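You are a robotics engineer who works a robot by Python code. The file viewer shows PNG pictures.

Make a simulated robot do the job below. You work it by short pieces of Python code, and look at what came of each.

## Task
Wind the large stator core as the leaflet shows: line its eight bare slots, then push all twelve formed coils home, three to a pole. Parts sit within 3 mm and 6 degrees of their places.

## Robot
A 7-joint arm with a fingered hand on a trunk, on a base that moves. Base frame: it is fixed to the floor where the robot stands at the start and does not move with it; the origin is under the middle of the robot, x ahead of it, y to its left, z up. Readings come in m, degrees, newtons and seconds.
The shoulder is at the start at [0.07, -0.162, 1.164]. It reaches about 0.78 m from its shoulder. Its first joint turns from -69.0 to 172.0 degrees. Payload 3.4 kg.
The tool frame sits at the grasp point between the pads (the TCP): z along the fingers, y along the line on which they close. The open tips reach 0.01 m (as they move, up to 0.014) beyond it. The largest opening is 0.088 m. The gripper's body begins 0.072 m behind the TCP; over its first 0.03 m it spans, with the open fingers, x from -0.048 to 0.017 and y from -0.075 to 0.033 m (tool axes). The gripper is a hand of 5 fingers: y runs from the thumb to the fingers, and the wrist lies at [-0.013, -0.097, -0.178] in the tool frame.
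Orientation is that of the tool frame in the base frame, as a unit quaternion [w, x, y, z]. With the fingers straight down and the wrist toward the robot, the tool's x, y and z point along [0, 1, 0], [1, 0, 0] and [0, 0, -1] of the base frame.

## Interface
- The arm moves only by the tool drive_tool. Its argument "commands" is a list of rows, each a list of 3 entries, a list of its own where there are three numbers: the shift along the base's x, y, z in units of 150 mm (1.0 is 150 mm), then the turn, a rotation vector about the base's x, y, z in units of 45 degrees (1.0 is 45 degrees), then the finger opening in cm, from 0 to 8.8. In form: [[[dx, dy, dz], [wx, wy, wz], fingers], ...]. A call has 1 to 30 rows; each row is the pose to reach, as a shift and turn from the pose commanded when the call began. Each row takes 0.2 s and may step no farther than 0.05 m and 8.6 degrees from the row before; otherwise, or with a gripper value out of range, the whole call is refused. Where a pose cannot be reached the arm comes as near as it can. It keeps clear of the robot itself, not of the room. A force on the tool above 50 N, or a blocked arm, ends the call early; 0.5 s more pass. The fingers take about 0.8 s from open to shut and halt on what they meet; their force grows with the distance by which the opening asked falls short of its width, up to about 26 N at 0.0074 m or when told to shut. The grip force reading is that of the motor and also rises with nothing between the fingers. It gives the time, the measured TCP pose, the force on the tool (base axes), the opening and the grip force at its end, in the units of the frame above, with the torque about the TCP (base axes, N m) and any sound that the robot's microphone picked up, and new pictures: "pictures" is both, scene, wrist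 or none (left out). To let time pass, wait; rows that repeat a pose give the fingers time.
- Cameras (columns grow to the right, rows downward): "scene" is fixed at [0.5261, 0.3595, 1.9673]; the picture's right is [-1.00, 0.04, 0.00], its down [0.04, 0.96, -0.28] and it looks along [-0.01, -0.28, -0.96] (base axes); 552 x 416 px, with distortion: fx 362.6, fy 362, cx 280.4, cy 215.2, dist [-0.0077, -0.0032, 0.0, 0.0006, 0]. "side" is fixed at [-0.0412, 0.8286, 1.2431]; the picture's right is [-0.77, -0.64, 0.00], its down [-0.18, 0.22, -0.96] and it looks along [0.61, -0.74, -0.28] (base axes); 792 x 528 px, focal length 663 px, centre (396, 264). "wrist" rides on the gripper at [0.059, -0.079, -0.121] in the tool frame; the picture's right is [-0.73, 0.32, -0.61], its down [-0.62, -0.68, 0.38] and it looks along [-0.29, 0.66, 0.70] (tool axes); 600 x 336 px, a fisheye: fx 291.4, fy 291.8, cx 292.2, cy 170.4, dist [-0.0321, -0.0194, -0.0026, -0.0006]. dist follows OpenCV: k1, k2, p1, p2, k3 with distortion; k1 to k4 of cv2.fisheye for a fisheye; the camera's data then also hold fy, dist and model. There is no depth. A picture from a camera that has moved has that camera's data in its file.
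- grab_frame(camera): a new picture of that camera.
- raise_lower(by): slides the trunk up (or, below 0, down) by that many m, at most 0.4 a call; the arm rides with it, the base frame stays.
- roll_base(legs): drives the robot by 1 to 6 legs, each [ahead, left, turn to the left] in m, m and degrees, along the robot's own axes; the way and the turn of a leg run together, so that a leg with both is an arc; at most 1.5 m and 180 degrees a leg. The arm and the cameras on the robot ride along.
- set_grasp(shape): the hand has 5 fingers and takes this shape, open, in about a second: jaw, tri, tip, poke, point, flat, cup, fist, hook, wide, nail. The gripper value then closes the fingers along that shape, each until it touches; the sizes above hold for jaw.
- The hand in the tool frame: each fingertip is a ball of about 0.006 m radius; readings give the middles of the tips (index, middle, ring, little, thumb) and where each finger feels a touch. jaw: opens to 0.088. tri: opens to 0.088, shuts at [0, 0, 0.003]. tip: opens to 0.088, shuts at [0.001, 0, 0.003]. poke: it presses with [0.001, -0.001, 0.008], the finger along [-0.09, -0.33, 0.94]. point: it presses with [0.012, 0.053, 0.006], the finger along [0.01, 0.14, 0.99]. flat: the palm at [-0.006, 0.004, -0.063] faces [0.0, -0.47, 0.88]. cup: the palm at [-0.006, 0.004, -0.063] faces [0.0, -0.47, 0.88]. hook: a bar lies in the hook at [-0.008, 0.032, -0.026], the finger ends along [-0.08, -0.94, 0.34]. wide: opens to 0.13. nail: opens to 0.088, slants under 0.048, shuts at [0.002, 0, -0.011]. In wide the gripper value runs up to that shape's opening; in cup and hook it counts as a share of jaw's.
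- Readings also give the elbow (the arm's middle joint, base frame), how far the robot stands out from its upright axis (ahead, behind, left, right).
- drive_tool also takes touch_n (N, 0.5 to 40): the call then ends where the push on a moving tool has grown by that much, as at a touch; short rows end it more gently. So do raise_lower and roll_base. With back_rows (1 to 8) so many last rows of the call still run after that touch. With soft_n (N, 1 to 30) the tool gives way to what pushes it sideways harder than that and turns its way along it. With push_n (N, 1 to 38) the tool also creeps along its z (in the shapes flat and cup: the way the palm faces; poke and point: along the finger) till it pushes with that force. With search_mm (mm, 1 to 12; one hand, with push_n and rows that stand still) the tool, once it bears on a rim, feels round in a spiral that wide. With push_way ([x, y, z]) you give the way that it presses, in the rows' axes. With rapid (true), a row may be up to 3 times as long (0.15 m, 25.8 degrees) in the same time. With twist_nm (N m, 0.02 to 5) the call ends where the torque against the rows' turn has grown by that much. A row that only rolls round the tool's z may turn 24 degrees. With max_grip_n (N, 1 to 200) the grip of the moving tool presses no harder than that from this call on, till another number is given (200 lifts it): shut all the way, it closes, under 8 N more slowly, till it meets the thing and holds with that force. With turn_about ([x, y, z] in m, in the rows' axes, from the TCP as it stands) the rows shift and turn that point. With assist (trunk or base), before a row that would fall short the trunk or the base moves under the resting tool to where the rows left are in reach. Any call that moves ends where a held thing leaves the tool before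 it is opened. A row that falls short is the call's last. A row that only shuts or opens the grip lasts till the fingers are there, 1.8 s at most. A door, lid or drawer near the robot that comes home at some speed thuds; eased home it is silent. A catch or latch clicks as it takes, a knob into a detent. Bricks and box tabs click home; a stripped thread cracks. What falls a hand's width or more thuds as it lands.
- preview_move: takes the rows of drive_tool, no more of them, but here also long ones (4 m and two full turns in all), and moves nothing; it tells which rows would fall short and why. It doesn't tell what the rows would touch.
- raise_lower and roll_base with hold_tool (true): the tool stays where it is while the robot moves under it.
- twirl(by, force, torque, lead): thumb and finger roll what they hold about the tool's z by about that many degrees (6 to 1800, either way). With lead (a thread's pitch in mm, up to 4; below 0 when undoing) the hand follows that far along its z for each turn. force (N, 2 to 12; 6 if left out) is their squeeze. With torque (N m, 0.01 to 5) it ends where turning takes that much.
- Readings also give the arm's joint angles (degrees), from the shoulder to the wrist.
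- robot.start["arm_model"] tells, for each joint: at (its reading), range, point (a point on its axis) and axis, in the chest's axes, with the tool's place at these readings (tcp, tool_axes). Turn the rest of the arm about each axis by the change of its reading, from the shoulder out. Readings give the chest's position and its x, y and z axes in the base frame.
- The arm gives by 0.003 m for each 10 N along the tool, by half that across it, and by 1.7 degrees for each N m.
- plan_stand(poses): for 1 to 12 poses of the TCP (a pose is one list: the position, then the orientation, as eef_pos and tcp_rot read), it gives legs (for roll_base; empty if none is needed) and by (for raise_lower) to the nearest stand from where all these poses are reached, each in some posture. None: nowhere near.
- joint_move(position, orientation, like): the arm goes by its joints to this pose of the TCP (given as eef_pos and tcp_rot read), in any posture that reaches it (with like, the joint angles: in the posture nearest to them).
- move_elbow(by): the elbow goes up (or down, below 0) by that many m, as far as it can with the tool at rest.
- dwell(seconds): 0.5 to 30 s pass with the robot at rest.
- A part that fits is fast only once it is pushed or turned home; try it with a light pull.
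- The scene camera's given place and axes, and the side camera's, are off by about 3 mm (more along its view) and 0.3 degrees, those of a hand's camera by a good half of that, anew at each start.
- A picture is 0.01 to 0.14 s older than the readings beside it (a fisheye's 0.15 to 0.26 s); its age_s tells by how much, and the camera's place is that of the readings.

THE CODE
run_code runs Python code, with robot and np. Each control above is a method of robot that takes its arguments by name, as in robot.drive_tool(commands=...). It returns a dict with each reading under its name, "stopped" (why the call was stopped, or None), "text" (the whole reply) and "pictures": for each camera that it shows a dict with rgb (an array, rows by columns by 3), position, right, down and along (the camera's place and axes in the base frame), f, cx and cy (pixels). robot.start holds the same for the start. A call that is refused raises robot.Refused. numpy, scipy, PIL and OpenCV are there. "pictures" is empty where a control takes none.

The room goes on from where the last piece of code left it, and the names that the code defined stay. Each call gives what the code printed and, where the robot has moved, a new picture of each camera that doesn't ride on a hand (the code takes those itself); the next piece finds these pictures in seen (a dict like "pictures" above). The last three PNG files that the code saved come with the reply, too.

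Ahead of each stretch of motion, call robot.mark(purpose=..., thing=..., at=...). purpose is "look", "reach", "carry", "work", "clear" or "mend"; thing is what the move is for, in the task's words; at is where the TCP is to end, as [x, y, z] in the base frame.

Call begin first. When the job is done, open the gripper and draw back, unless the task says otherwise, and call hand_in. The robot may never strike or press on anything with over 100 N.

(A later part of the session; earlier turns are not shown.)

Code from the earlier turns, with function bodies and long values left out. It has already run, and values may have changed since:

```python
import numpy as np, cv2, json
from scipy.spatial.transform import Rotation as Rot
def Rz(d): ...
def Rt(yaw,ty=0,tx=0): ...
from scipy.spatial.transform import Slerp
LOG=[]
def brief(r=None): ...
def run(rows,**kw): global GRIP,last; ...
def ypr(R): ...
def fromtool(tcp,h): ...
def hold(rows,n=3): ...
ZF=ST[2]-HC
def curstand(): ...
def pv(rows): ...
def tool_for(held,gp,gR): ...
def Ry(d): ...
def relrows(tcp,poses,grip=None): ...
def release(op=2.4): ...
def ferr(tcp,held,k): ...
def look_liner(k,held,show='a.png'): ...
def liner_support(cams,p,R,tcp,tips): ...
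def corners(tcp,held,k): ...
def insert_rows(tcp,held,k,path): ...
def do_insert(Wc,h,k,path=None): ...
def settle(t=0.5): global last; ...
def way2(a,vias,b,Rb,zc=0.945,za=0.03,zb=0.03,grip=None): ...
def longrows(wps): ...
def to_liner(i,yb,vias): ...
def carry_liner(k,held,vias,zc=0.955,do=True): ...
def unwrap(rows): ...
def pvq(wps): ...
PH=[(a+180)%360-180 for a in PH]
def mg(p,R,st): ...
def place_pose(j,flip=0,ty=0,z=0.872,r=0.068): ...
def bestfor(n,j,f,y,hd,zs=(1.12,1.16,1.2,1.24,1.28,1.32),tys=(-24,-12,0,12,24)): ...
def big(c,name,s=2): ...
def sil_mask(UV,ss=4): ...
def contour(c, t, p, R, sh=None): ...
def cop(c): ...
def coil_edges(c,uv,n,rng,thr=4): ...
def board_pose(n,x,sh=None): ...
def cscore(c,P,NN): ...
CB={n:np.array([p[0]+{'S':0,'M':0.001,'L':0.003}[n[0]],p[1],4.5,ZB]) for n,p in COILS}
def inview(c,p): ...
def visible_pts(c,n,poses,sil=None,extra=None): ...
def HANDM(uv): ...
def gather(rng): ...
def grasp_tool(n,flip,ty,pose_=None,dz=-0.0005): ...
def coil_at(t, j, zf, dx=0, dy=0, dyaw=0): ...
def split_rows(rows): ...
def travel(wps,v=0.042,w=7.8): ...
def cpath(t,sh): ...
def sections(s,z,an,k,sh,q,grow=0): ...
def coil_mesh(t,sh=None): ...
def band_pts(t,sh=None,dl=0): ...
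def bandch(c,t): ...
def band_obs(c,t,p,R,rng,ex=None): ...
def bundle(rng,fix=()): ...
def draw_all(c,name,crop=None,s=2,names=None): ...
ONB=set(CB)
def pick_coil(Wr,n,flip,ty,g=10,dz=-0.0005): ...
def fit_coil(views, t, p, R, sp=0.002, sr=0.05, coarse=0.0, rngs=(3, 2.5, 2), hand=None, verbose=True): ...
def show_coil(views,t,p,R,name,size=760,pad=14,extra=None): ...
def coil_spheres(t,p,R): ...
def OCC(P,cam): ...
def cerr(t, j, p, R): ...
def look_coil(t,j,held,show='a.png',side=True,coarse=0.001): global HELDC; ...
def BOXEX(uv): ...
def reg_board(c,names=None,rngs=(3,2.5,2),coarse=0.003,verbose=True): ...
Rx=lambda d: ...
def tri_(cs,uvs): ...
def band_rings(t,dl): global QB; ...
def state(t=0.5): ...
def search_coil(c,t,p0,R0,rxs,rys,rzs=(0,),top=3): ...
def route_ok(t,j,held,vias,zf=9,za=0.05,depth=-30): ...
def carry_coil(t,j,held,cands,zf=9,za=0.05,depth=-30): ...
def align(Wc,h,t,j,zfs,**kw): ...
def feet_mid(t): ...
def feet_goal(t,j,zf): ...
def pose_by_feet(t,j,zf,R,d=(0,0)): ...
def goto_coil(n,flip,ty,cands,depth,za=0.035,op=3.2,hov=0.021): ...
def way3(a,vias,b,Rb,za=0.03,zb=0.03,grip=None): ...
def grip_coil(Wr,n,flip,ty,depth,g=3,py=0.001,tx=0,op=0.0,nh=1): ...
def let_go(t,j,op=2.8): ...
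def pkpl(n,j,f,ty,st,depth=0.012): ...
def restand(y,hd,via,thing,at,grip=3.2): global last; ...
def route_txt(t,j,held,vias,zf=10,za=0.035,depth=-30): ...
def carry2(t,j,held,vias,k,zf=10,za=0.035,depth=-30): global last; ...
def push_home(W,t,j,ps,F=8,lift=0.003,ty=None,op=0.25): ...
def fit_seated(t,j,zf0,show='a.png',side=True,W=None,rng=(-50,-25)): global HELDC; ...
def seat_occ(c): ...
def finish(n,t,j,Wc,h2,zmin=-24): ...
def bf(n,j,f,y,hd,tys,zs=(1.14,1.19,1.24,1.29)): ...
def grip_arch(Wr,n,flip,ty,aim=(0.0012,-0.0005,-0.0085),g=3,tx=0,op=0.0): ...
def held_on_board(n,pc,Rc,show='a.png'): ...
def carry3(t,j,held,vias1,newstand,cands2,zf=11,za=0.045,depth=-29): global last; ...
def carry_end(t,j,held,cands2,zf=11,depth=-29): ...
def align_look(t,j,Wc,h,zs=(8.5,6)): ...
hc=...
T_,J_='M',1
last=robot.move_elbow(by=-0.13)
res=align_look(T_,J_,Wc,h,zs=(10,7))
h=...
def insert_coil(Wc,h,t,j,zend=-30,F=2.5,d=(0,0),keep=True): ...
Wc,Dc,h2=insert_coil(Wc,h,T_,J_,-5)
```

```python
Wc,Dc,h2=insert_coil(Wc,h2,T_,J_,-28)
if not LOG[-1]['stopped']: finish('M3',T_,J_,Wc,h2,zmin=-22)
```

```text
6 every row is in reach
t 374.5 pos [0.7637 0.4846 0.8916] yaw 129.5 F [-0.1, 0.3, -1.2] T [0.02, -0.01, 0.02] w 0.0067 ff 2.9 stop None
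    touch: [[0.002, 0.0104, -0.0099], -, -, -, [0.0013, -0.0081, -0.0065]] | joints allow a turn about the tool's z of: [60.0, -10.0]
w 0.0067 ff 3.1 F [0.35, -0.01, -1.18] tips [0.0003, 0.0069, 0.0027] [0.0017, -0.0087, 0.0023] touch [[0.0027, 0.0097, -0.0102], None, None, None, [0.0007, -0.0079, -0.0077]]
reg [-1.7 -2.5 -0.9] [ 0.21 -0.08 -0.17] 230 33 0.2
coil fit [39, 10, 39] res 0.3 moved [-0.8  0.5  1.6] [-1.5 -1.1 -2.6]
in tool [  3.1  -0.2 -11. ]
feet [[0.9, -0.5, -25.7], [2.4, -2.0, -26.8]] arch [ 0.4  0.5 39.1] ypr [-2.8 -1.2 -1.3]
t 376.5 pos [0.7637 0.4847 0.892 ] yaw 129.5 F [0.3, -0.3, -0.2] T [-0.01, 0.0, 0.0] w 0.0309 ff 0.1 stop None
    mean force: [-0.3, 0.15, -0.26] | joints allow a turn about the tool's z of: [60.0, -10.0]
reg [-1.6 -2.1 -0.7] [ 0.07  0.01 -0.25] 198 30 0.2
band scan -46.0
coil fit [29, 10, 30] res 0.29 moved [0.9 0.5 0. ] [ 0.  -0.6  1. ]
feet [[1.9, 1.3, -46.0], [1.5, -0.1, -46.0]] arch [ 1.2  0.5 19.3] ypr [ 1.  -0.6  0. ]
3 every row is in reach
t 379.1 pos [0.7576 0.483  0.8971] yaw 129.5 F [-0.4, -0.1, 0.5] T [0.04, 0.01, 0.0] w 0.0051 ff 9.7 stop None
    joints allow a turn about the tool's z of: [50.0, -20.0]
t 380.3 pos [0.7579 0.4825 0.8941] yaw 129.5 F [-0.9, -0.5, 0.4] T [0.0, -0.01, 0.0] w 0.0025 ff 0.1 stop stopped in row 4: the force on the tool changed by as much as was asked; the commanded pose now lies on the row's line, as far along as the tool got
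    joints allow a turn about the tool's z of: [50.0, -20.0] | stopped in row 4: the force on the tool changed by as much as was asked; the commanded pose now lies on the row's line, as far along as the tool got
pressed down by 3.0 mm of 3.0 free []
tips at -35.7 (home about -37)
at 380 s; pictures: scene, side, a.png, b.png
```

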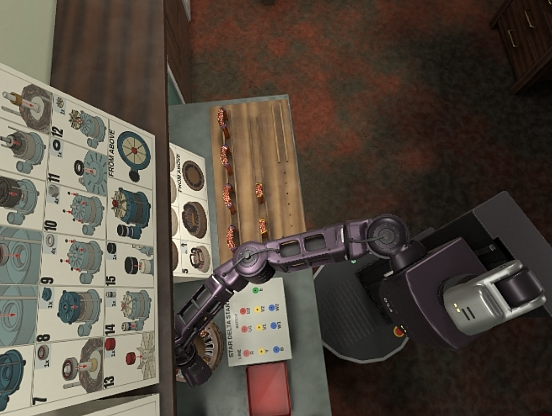

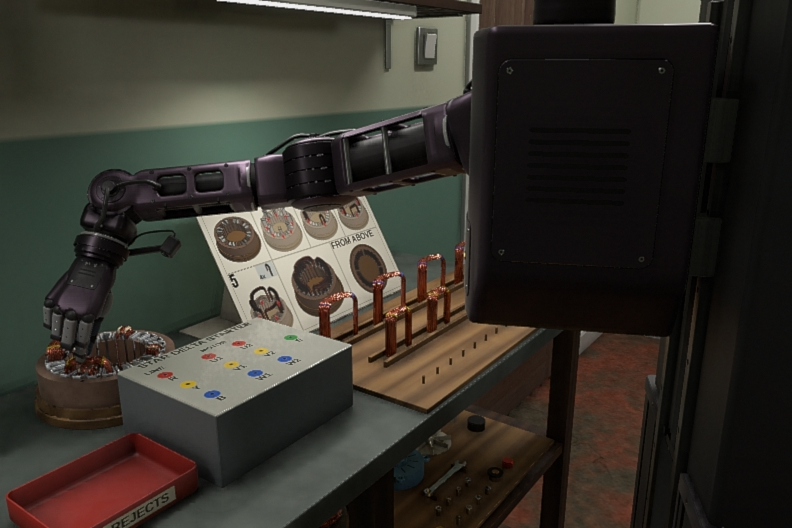

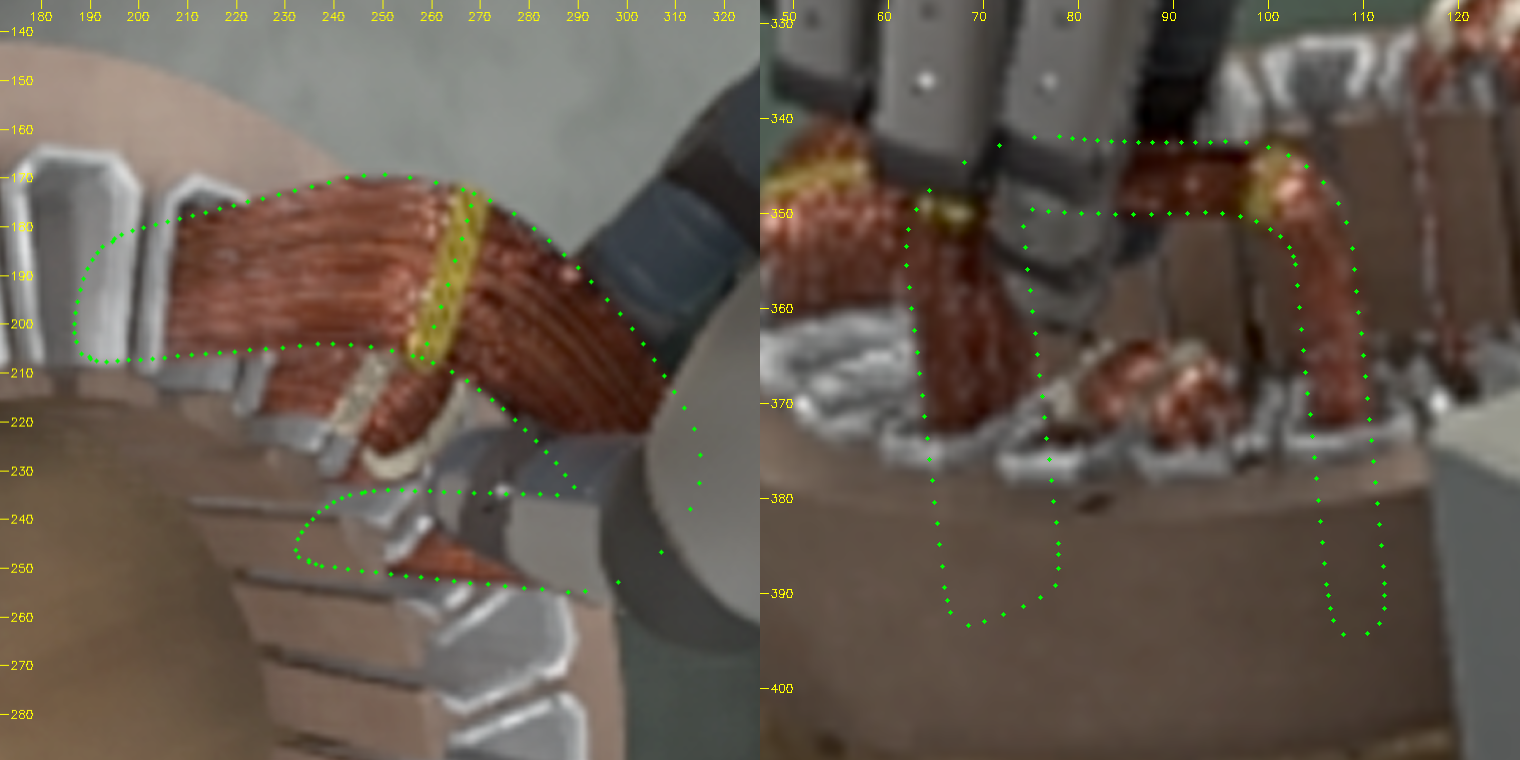

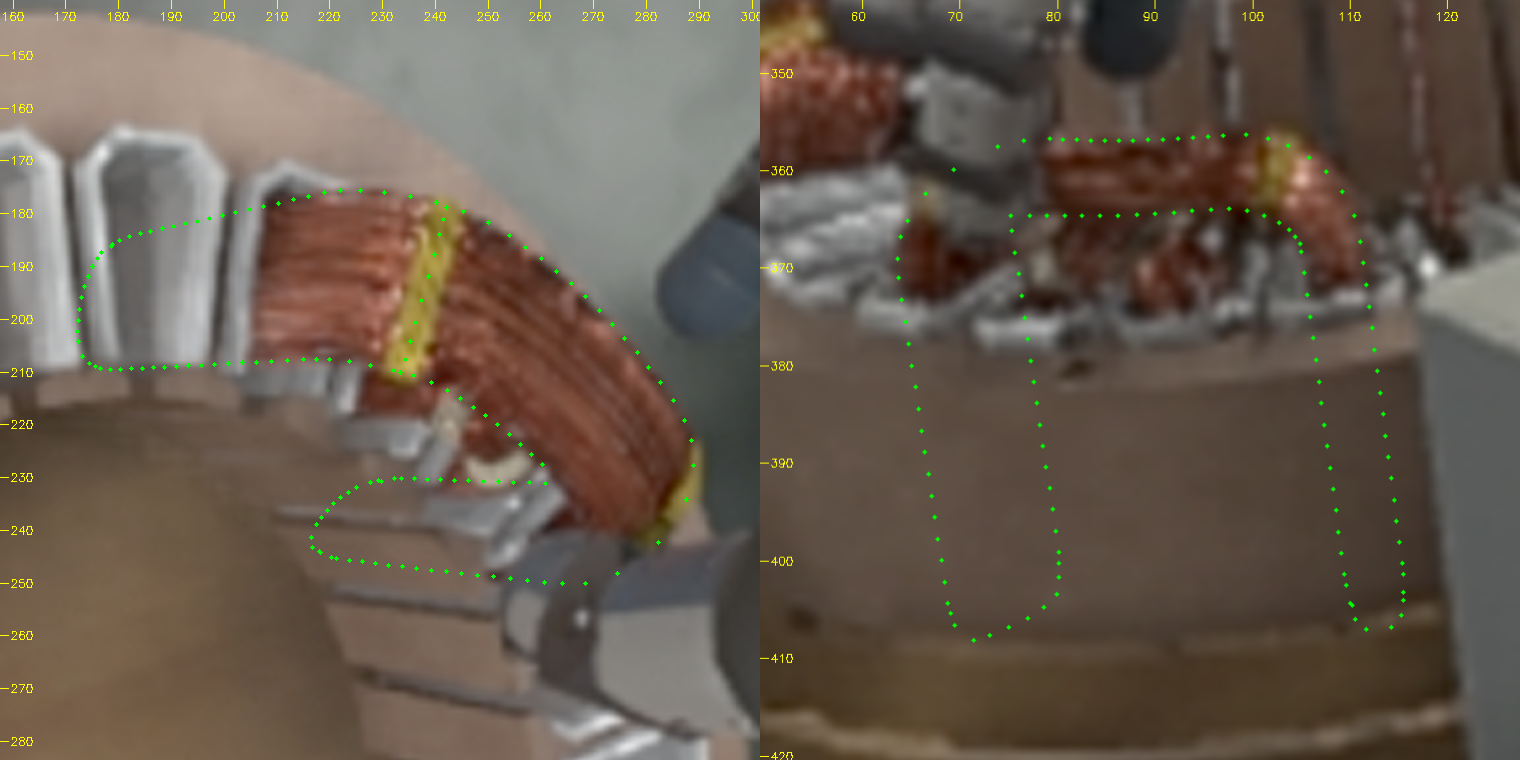

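```python
def grip_arch(Wr,n,flip,ty,aim=(0.001,-0.0005,-0.006),g=3,tx=0,op=0.0):
    p,R=Wr['tcp']; pc,Rc=board_pose(n,CB[n]); gR_=Rt(CB[n][2]+180*flip,ty,tx); gp_=pc-[0,0,0.003]-gR_@np.array(aim); d=gp_-p; H=-d[2]
    print('shift',np.round(d*1000,1),'turn',np.round(np.degrees(Rot.from_matrix(gR_@R.T).as_rotvec()),1))
    ds=[np.r_[d[:2]*0.6,-0.2*H],np.r_[d[:2]*0.95,-0.55*H],np.r_[d[:2],-0.86*H],d,d]
    rows=relrows(Wr['tcp'],[(p+x,gR_) for x in ds]); rows+=[[rows[-1][0],rows[-1][1],op]]
    if not pv(rows): return None
    run(rows,max_grip_n=g); ONB.discard(n); state(0.7)
    return held_on_board(n,pc,Rc)
TY=25
print([(ty,pkpl('M1',3,0,ty,curstand())) for ty in (12,18,25,30)])
C6=[[(0.75,0.36,0.955,100,-10),(0.72,0.20,0.955,55,8),(0.64,0.05,0.95,18,20)],
    [(0.76,0.36,0.955,90,-10),(0.75,0.20,0.955,40,8),(0.68,0.03,0.95,10,20)],
    [(0.75,0.36,0.955,100,-15),(0.72,0.20,0.955,60,-5),(0.66,0.03,0.95,25,10)]]
Wr=goto_coil('M1',0,TY,C6,0.012)
```

```text
[(12, 12), (18, 14), (25, 15), (30, 15)]
20 every row is in reach
22 every row is in reach
t 385.6 pos [ 0.5847 -0.0453  0.8978] yaw 5.3 F [0.3, -0.6, 0.7] T [0.0, -0.02, -0.04] w 0.0317 ff 0.0 stop None
    joints allow a turn about the tool's z of: [90.0, -60.0]
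    [78.8, 123.0, -117.4, 97.8, -29.0, 26.6, 135.7] [0.2846, -0.1137, 1.2134]
board reg [-0.8  1.1  0.8] [-0.12  0.12 -0.09] 486 0.13
coil fit [80, 9] res 0.21 moved [0. 0. 0.] [-0.   0.  -0.3]
[ 0.5821 -0.0414  0.8768] [ 4.4  0.  -0. ]
at 386 s; pictures: scene, side, a.png
```

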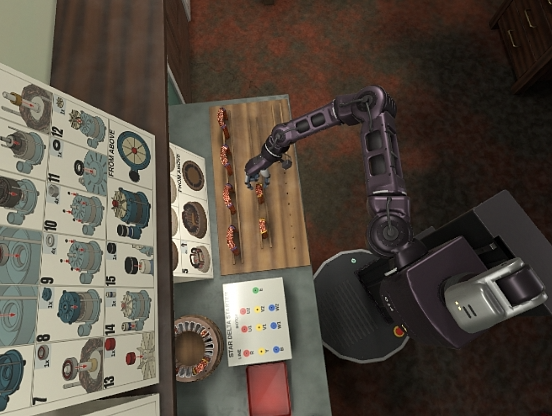

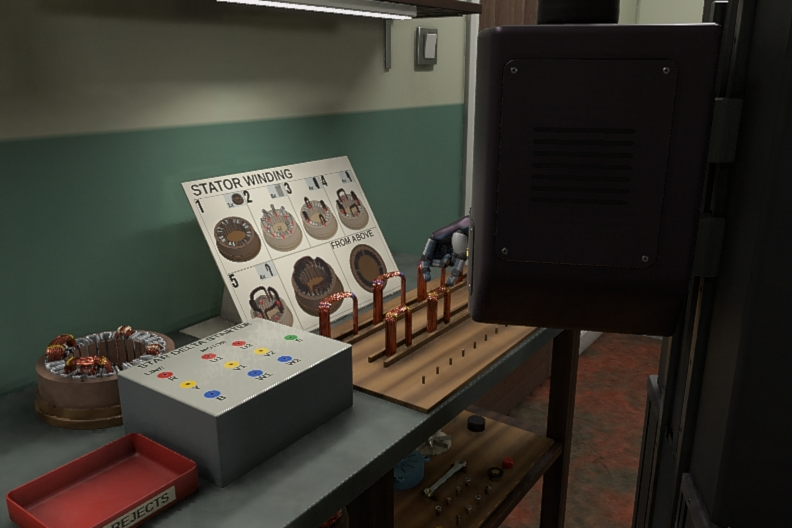

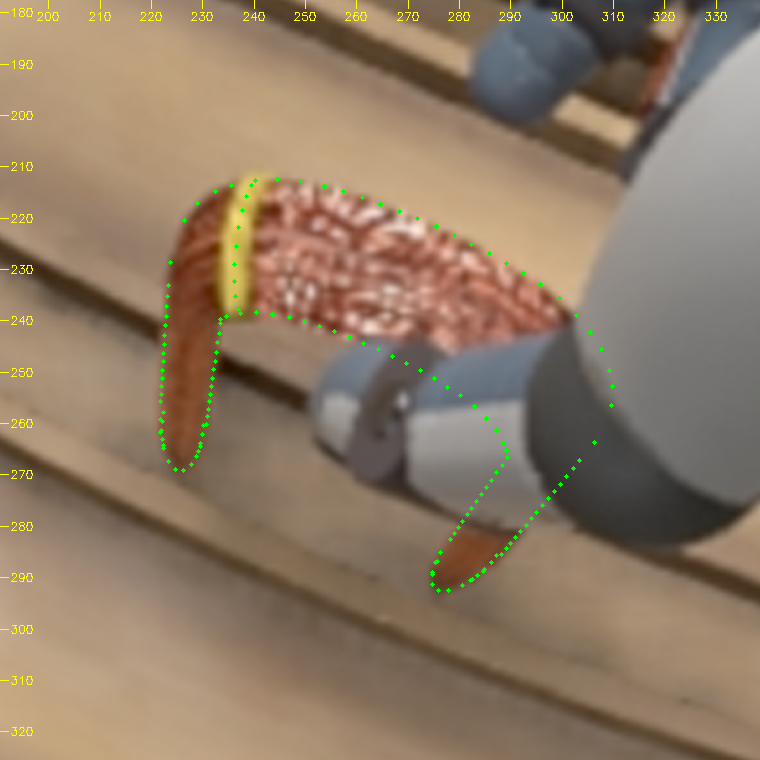

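```python
TY=22
hc=grip_arch(Wr,'M1',0,TY,aim=(0.001,-0.001,-0.005))
T_,J_='M',3
cands=[[(0.62,0.0,0.975,2,22),(0.69,0.14,0.98,-5,22),(0.78,0.31,0.978,-36,22)],
       [(0.64,-0.02,0.975,-10,22),(0.73,0.14,0.98,-30,22),(0.80,0.31,0.978,-45,22)],
       [(0.62,0.0,0.975,10,22),(0.70,0.17,0.98,10,22),(0.79,0.33,0.978,-25,22)]]
for v in cands: route_ok(T_,J_,hc,v,13,0.045)
print(last['joint angles'],curstand())
```

```text
shift [  1.3   4.4 -29.9] turn [-3.2 -0.4 -0.7]
6 every row is in reach
t 389.0 pos [ 0.5836 -0.0411  0.8672] yaw 4.2 F [-0.2, 0.7, 0.2] T [0.0, -0.02, 0.02] w 0.0064 ff 2.7 stop None
    mean force: [-0.14, -0.09, 0.02] | touch: [[0.0023, 0.0087, -0.0071], -, -, -, [0.0007, -0.009, -0.0071]] | joints allow a turn about the tool's z of: [90.0, -60.0]
w 0.0044 ff 3.1 F [-0.1, 0.2, 0.14] tips [0.001, 0.0076, 0.0042] [0.0008, -0.009, 0.0027] touch [[0.0019, 0.0099, -0.0062], None, None, None, [0.0017, -0.0081, -0.0068]]
board reg [-1.   1.6  1.6] [-0.27  0.07 -0.1 ] 420 0.17
coil fit [82, 9] res 0.37 moved [-0.1  0.2  2.3] [-0.2 -2.1  1.3]
in tool [ 2.4 -0.  -9.7] ypr [ 5.7 -2.1 -0.2] rise 2.3
14 every row is in reach
14 every row is in reach
16 would fall short: row 14, 15, 16 (row 14: joint 1, 2 at its end (1 is at the shoulder); short by 0.023 m and 7.0 degrees; another 
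[80.4, 120.7, -123.1, 99.0, -29.5, 18.7, 133.7] (np.float64(0.1485), np.float64(0.3062), np.float64(28.1), 1.1962)
at 390 s; pictures: scene, side, a.png
```

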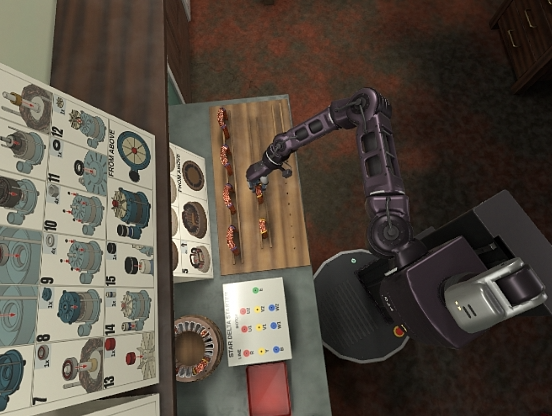

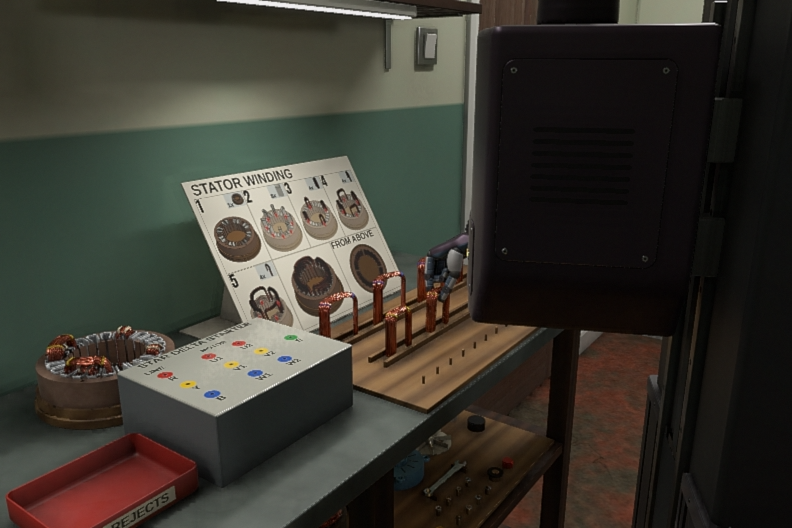

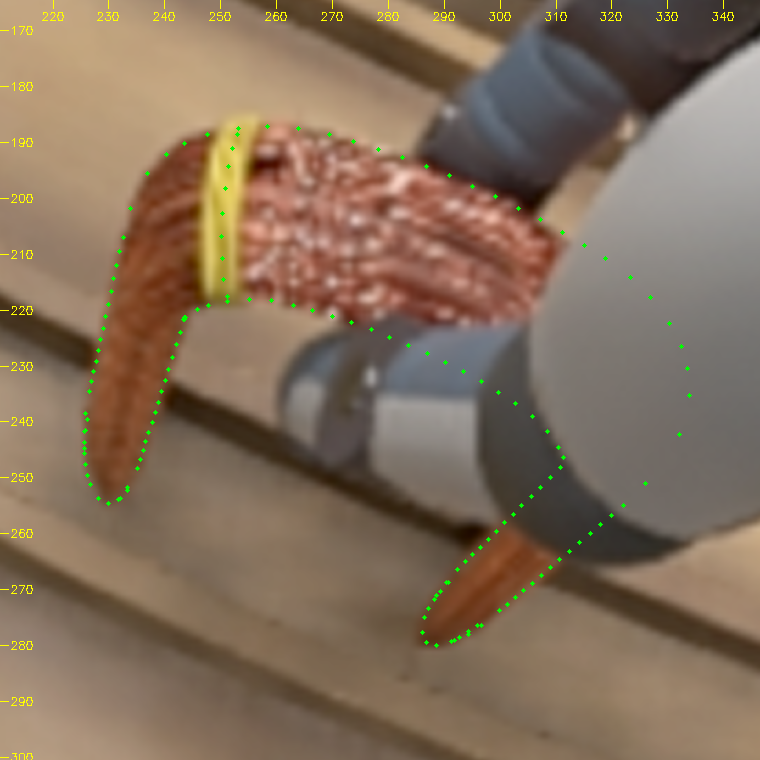

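```python
ok=carry3(T_,J_,hc,cands[0][:2],None,[[cands[0][2]],[cands[1][2]]],zf=13)
if ok: Wc,Dc,h=look_coil(T_,J_,hc)
```

```text
10 every row is in reach
t 392.1 pos [0.691  0.1391 0.9802] yaw -5.0 F [-0.1, -0.1, -0.4] T [-0.03, 0.02, 0.02] w 0.0037 ff 3.6 stop None
    touch: [[0.0031, 0.0095, -0.0077], -, -, -, [0.0022, -0.0078, -0.0067]] | joints allow a turn about the tool's z of: [40.0, -110.0]
[-6.6, 122.4, -37.4, 121.9, 4.6, -15.5, 149.7] [0.4491, -0.0212, 1.3444] 1.197
every row is in reach
12 every row is in reach
t 396.6 pos [0.8438 0.3874 0.932 ] yaw -50.0 F [0.1, 0.1, -1.8] T [0.02, 0.0, -0.02] w 0.0038 ff 2.6 stop None
    touch: [[0.003, 0.0096, -0.0081], -, -, -, [0.0019, -0.0082, -0.0089]] | joints allow a turn about the tool's z of: [50.0, -160.0]
    [82.4, 34.7, -97.5, 71.8, 46.6, -79.2, 132.3] [0.5948, 0.1907, 1.1554]
w 0.0038 ff 3.1 F [0.15, -0.53, -0.6] tips [0.0009, 0.0081, 0.003] [0.0009, -0.0092, 0.0029] touch [[0.0026, 0.0095, -0.0087], None, None, None, [0.0019, -0.0081, -0.0077]]
reg [-0.1 -1.8 -0.2] [ 0.01  0.02 -0.17] 134 27 0.1
coil fit [85, 9, 115] res 0.31 moved [ 0.4  0.4 -0. ] [ 0.6  0.1 -3.1]
in tool [ 2.7  0.3 -9.5]
feet [[-1.7, 1.0, 14.2], [1.9, 0.8, 14.3]] arch [ 0.2  1.1 79.5] ypr [-3.1  0.1  0.2]
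at 397 s; pictures: scene, side, a.png
```

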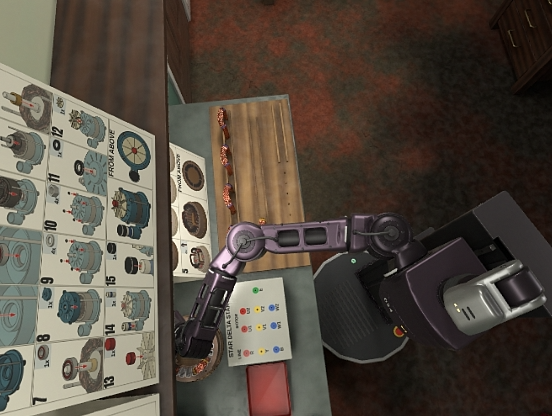

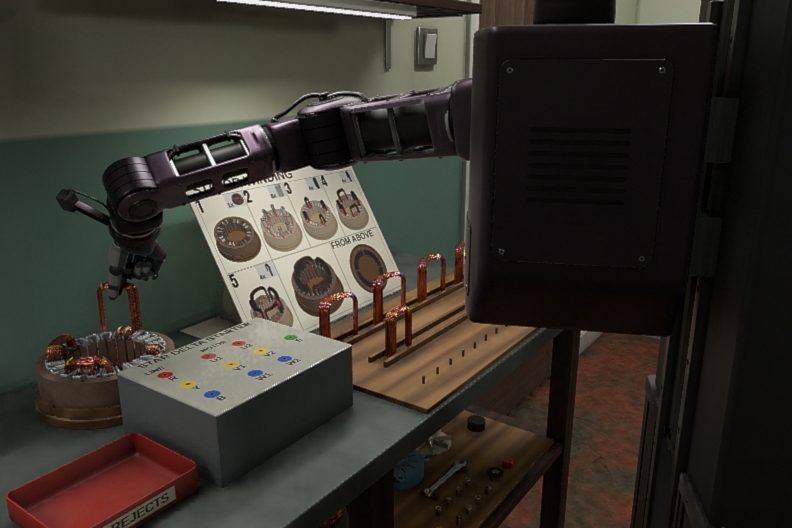

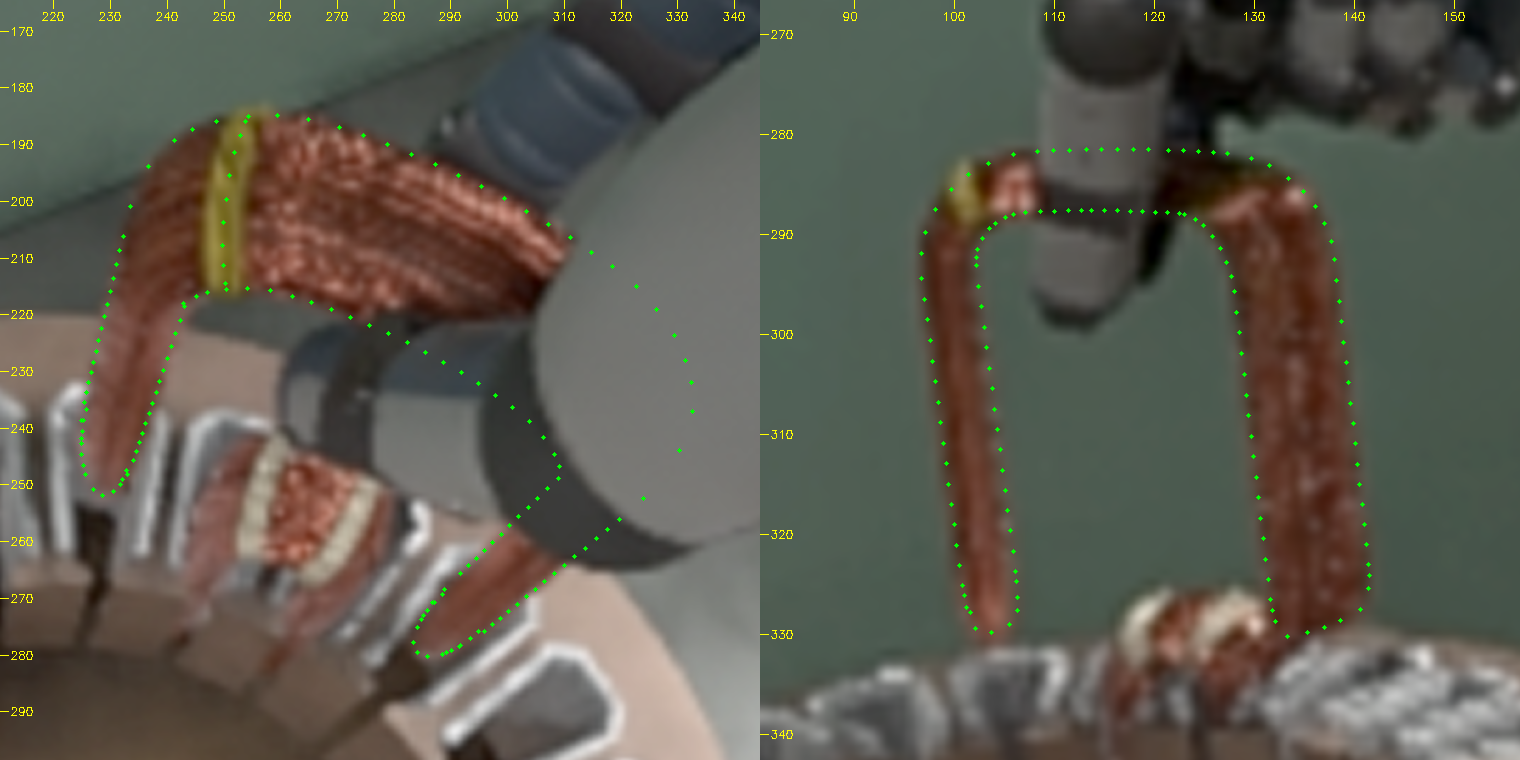

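```python
res=align_look(T_,J_,Wc,h,zs=(9,6))
if res: Wc,Dc,h=res
```

```text
4 every row is in reach
t 399.1 pos [0.8419 0.3864 0.9243] yaw -47.1 F [-0.3, 0.4, -1.6] T [0.05, -0.05, 0.01] w 0.0046 ff 3.1 stop None
    touch: [[0.0029, 0.0101, -0.0088], -, -, -, [0.0026, -0.0075, -0.0081]] | joints allow a turn about the tool's z of: [50.0, -150.0]
w 0.0046 ff 3.2 F [0.13, 0.06, -1.01] tips [0.0009, 0.0081, 0.003] [0.0003, -0.0081, 0.0023] touch [[0.003, 0.0101, -0.0086], None, None, None, [0.0023, -0.0083, -0.0077]]
[84.6, 35.4, -103.4, 73.1, 48.8, -74.8, 133.1]
reg [ 0.7 -1.9 -0.3] [ 0.02  0.01 -0.18] 132 28 0.1
coil fit [81, 9, 116] res 0.3 moved [ 0.5 -0.1 -0. ] [0.  1.2 2.2]
in tool [ 2.6  0.8 -9.6]
feet [[-0.1, -1.1, 6.5], [-2.3, -0.1, 6.5]] arch [ 0.2 -0.8 71.6] ypr [1.8 1.4 0. ]
at 400 s; pictures: scene, side, a.png
```

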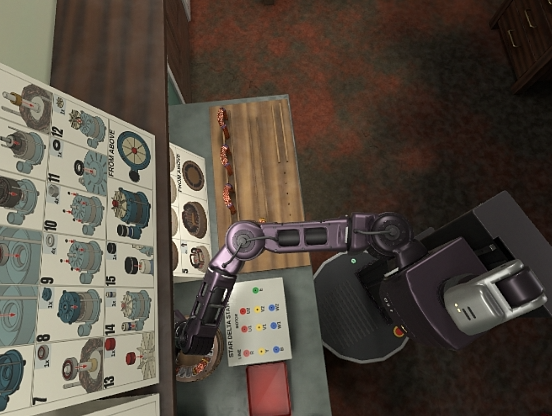

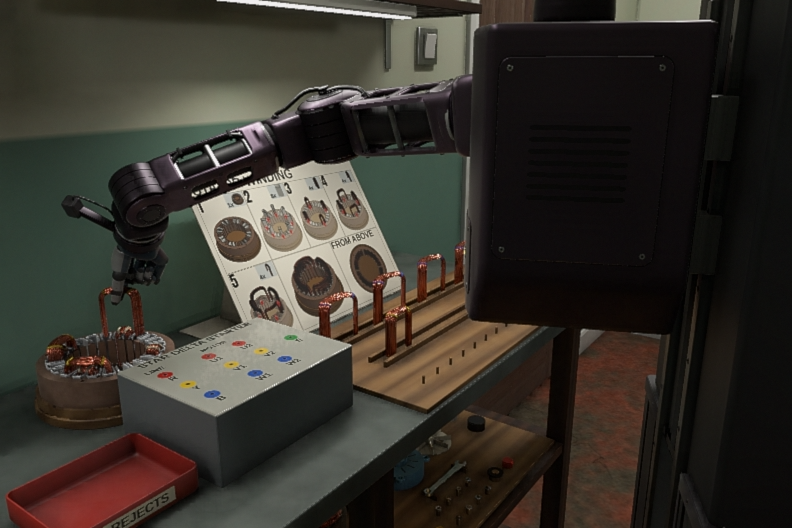

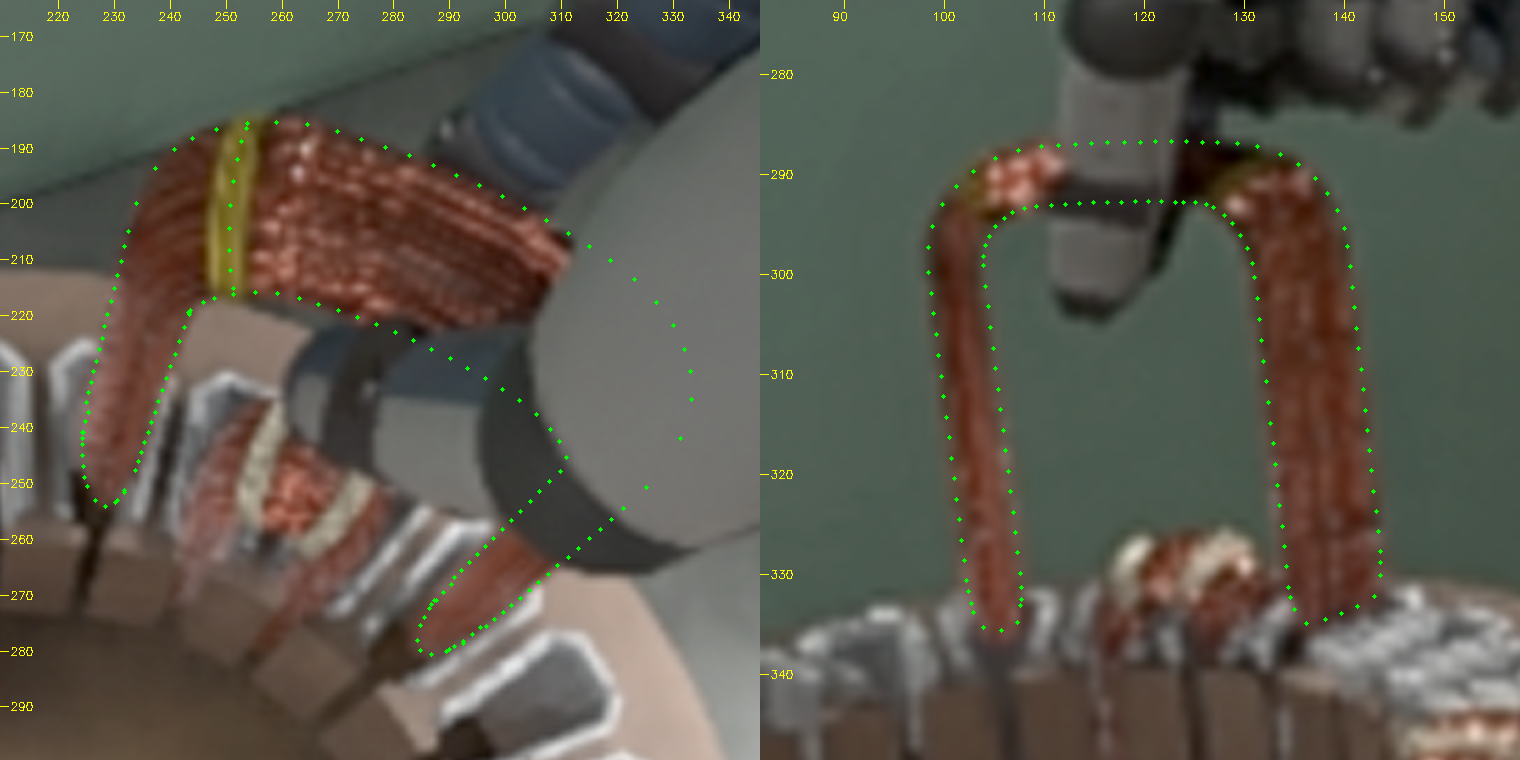

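```python
hb=(h[0],h[1]@Rz(-0.7)@Ry(-0.3))
Wc,Dc,h2=insert_coil(Wc,hb,T_,J_,-5)
```

```text
7 every row is in reach
t 401.6 pos [0.8421 0.3867 0.9114] yaw -48.0 F [-0.6, 0.3, -1.7] T [0.0, -0.02, 0.01] w 0.0046 ff 2.7 stop None
    touch: [[0.0034, 0.0102, -0.008], -, -, -, [0.0022, -0.0084, -0.0079]] | joints allow a turn about the tool's z of: [50.0, -150.0]
w 0.0046 ff 2.8 F [0.39, -0.07, -1.06] tips [0.0009, 0.0081, 0.003] [0.0003, -0.0081, 0.0023] touch [[0.0038, 0.0109, -0.0074], None, None, None, [0.0018, -0.0073, -0.0077]]
reg [ 1.2 -0.9 -0.5] [-0.02  0.08 -0.35] 119 28 0.11
coil fit [53, 9, 87] res 0.27 moved [-0.6 -0.1  1. ] [-0.4  0.5  0.7]
in tool [  2.9   0.1 -10.5]
feet [[-1.2, -0.8, -5.0], [-2.0, 0.6, -5.0]] arch [-0.3 -0.1 60.2] ypr [ 0.8  1.3 -0.1]
at 402 s; pictures: scene, side, a.png
```

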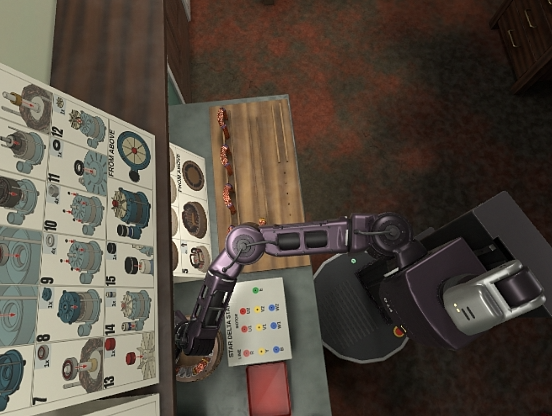

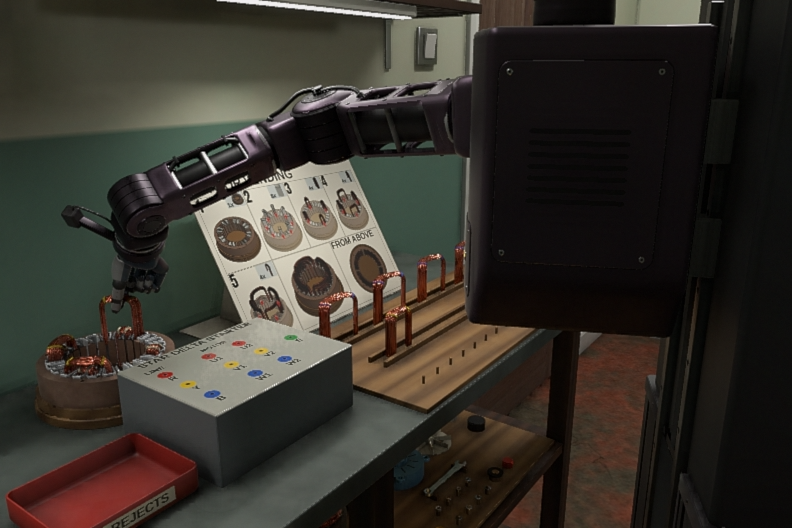

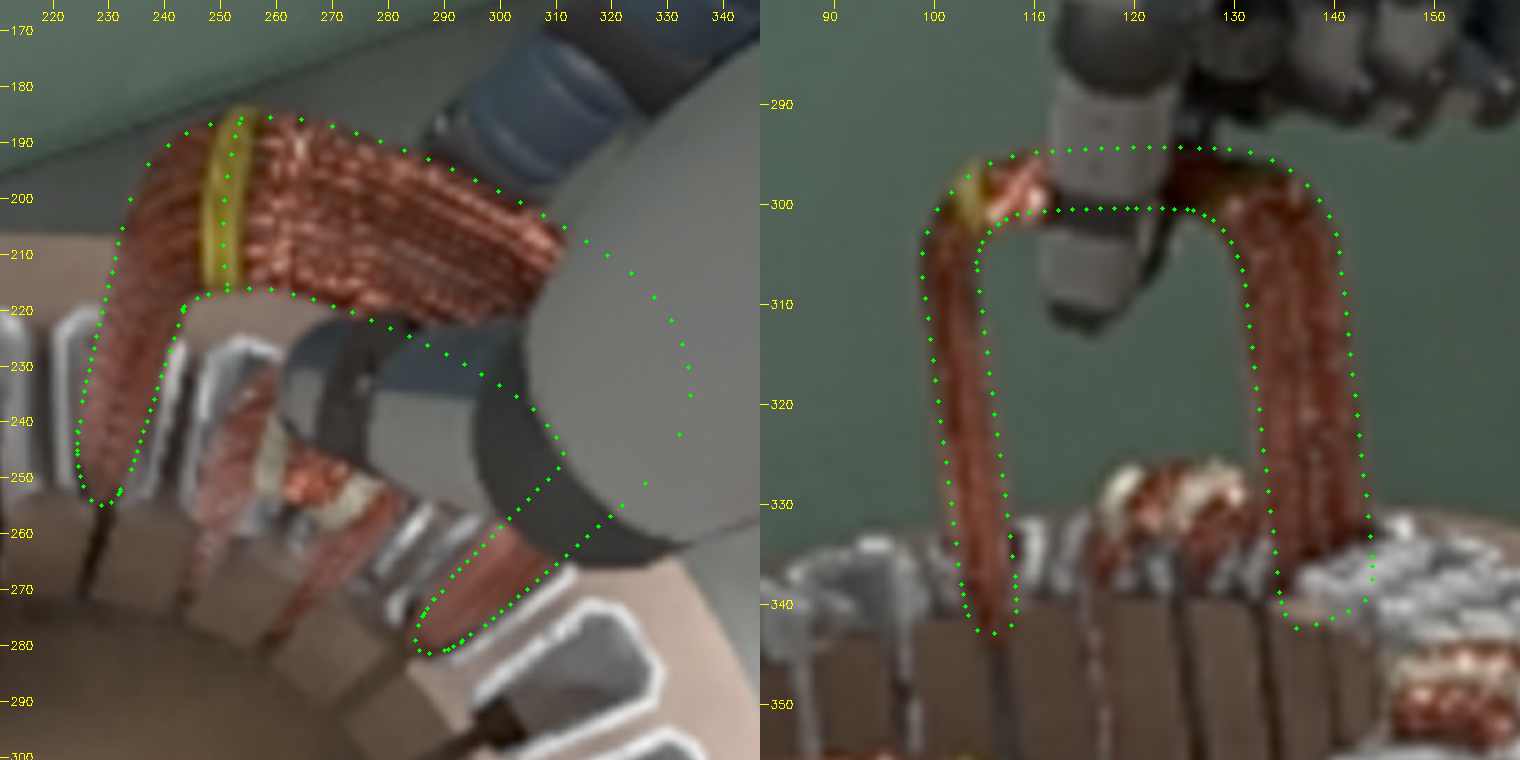

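```python
Wc,Dc,h2=insert_coil(Wc,h2,T_,J_,-28)
print(LOG[-1]['stopped'])
if not LOG[-1]['stopped']:
    finish('M1',T_,J_,Wc,h2,zmin=-22)
```

```text
6 every row is in reach
t 403.7 pos [0.8434 0.3877 0.8889] yaw -48.9 F [-0.1, -0.6, -0.4] T [-0.02, 0.03, 0.02] w 0.0046 ff 2.6 stop None
    touch: [[0.0026, 0.0104, -0.0076], -, -, -, [0.0022, -0.0081, -0.0084]] | joints allow a turn about the tool's z of: [50.0, -150.0]
w 0.0046 ff 2.6 F [0.01, -0.12, -1.02] tips [0.0012, 0.0071, 0.0034] [0.0005, -0.0089, 0.0021] touch [[0.0032, 0.0091, -0.008], None, None, None, [0.0022, -0.0084, -0.009]]
reg [ 1.4 -0.1 -0.6] [-0.36  0.05 -0.47] 94 27 0.11
coil fit [35, 10, 55] res 0.3 moved [ 0.2 -0.  -0.6] [-0.1 -3.7  0.9]
in tool [  2.7   0.4 -10. ]
feet [[4.6, 2.7, -27.7], [4.6, -1.1, -28.2]] arch [ 0.3  1.4 37.5] ypr [ 0.7 -4.1 -0.6]
None
t 405.7 pos [0.8448 0.3863 0.889 ] yaw -48.9 F [0.4, 0.8, -0.1] T [0.01, -0.03, 0.01] w 0.0302 ff 0.1 stop None
    mean force: [-0.03, 0.08, -0.43] | joints allow a turn about the tool's z of: [50.0, -150.0]
reg [ 0.6 -0.5 -0.3] [-0.08  0.01 -0.46] 62 29 0.11
band scan -46.5
coil fit [24, 10, 25] res 0.24 moved [0.7 0.4 1. ] [ 0.1 -1.   0.9]
feet [[2.1, 1.5, -45.6], [1.8, -0.2, -45.5]] arch [ 1.   0.4 19.8] ypr [ 0.9 -1.   0.1]
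3 every row is in reach
t 408.2 pos [0.841  0.3819 0.8947] yaw -48.9 F [-0.5, -0.6, -0.5] T [0.02, 0.0, -0.01] w 0.0039 ff 0.0 stop None
    joints allow a turn about the tool's z of: [50.0, -160.0]
t 409.5 pos [0.8405 0.3821 0.8911] yaw -48.9 F [0.0, -0.1, 2.4] T [0.04, -0.01, 0.0] w 0.0035 ff 0.0 stop stopped in row 4: the force on the tool changed by as much as was asked; the commanded pose now lies on the row's line, as far along as the tool got
    touch: [[-0.0014, 0.0073, 0.0086], -, -, -, [-0.0005, -0.0057, 0.0077]] | joints allow a turn about the tool's z of: [50.0, -150.0] | stopped in row 4: the force on the tool changed by as much as was asked; the commanded pose now lies on the row's line, as far along as the tool got
pressed down by 3.6 mm of 3.0 free []
tips at -38.6 (home about -37)
at 410 s; pictures: scene, side, a.png, b.png
```

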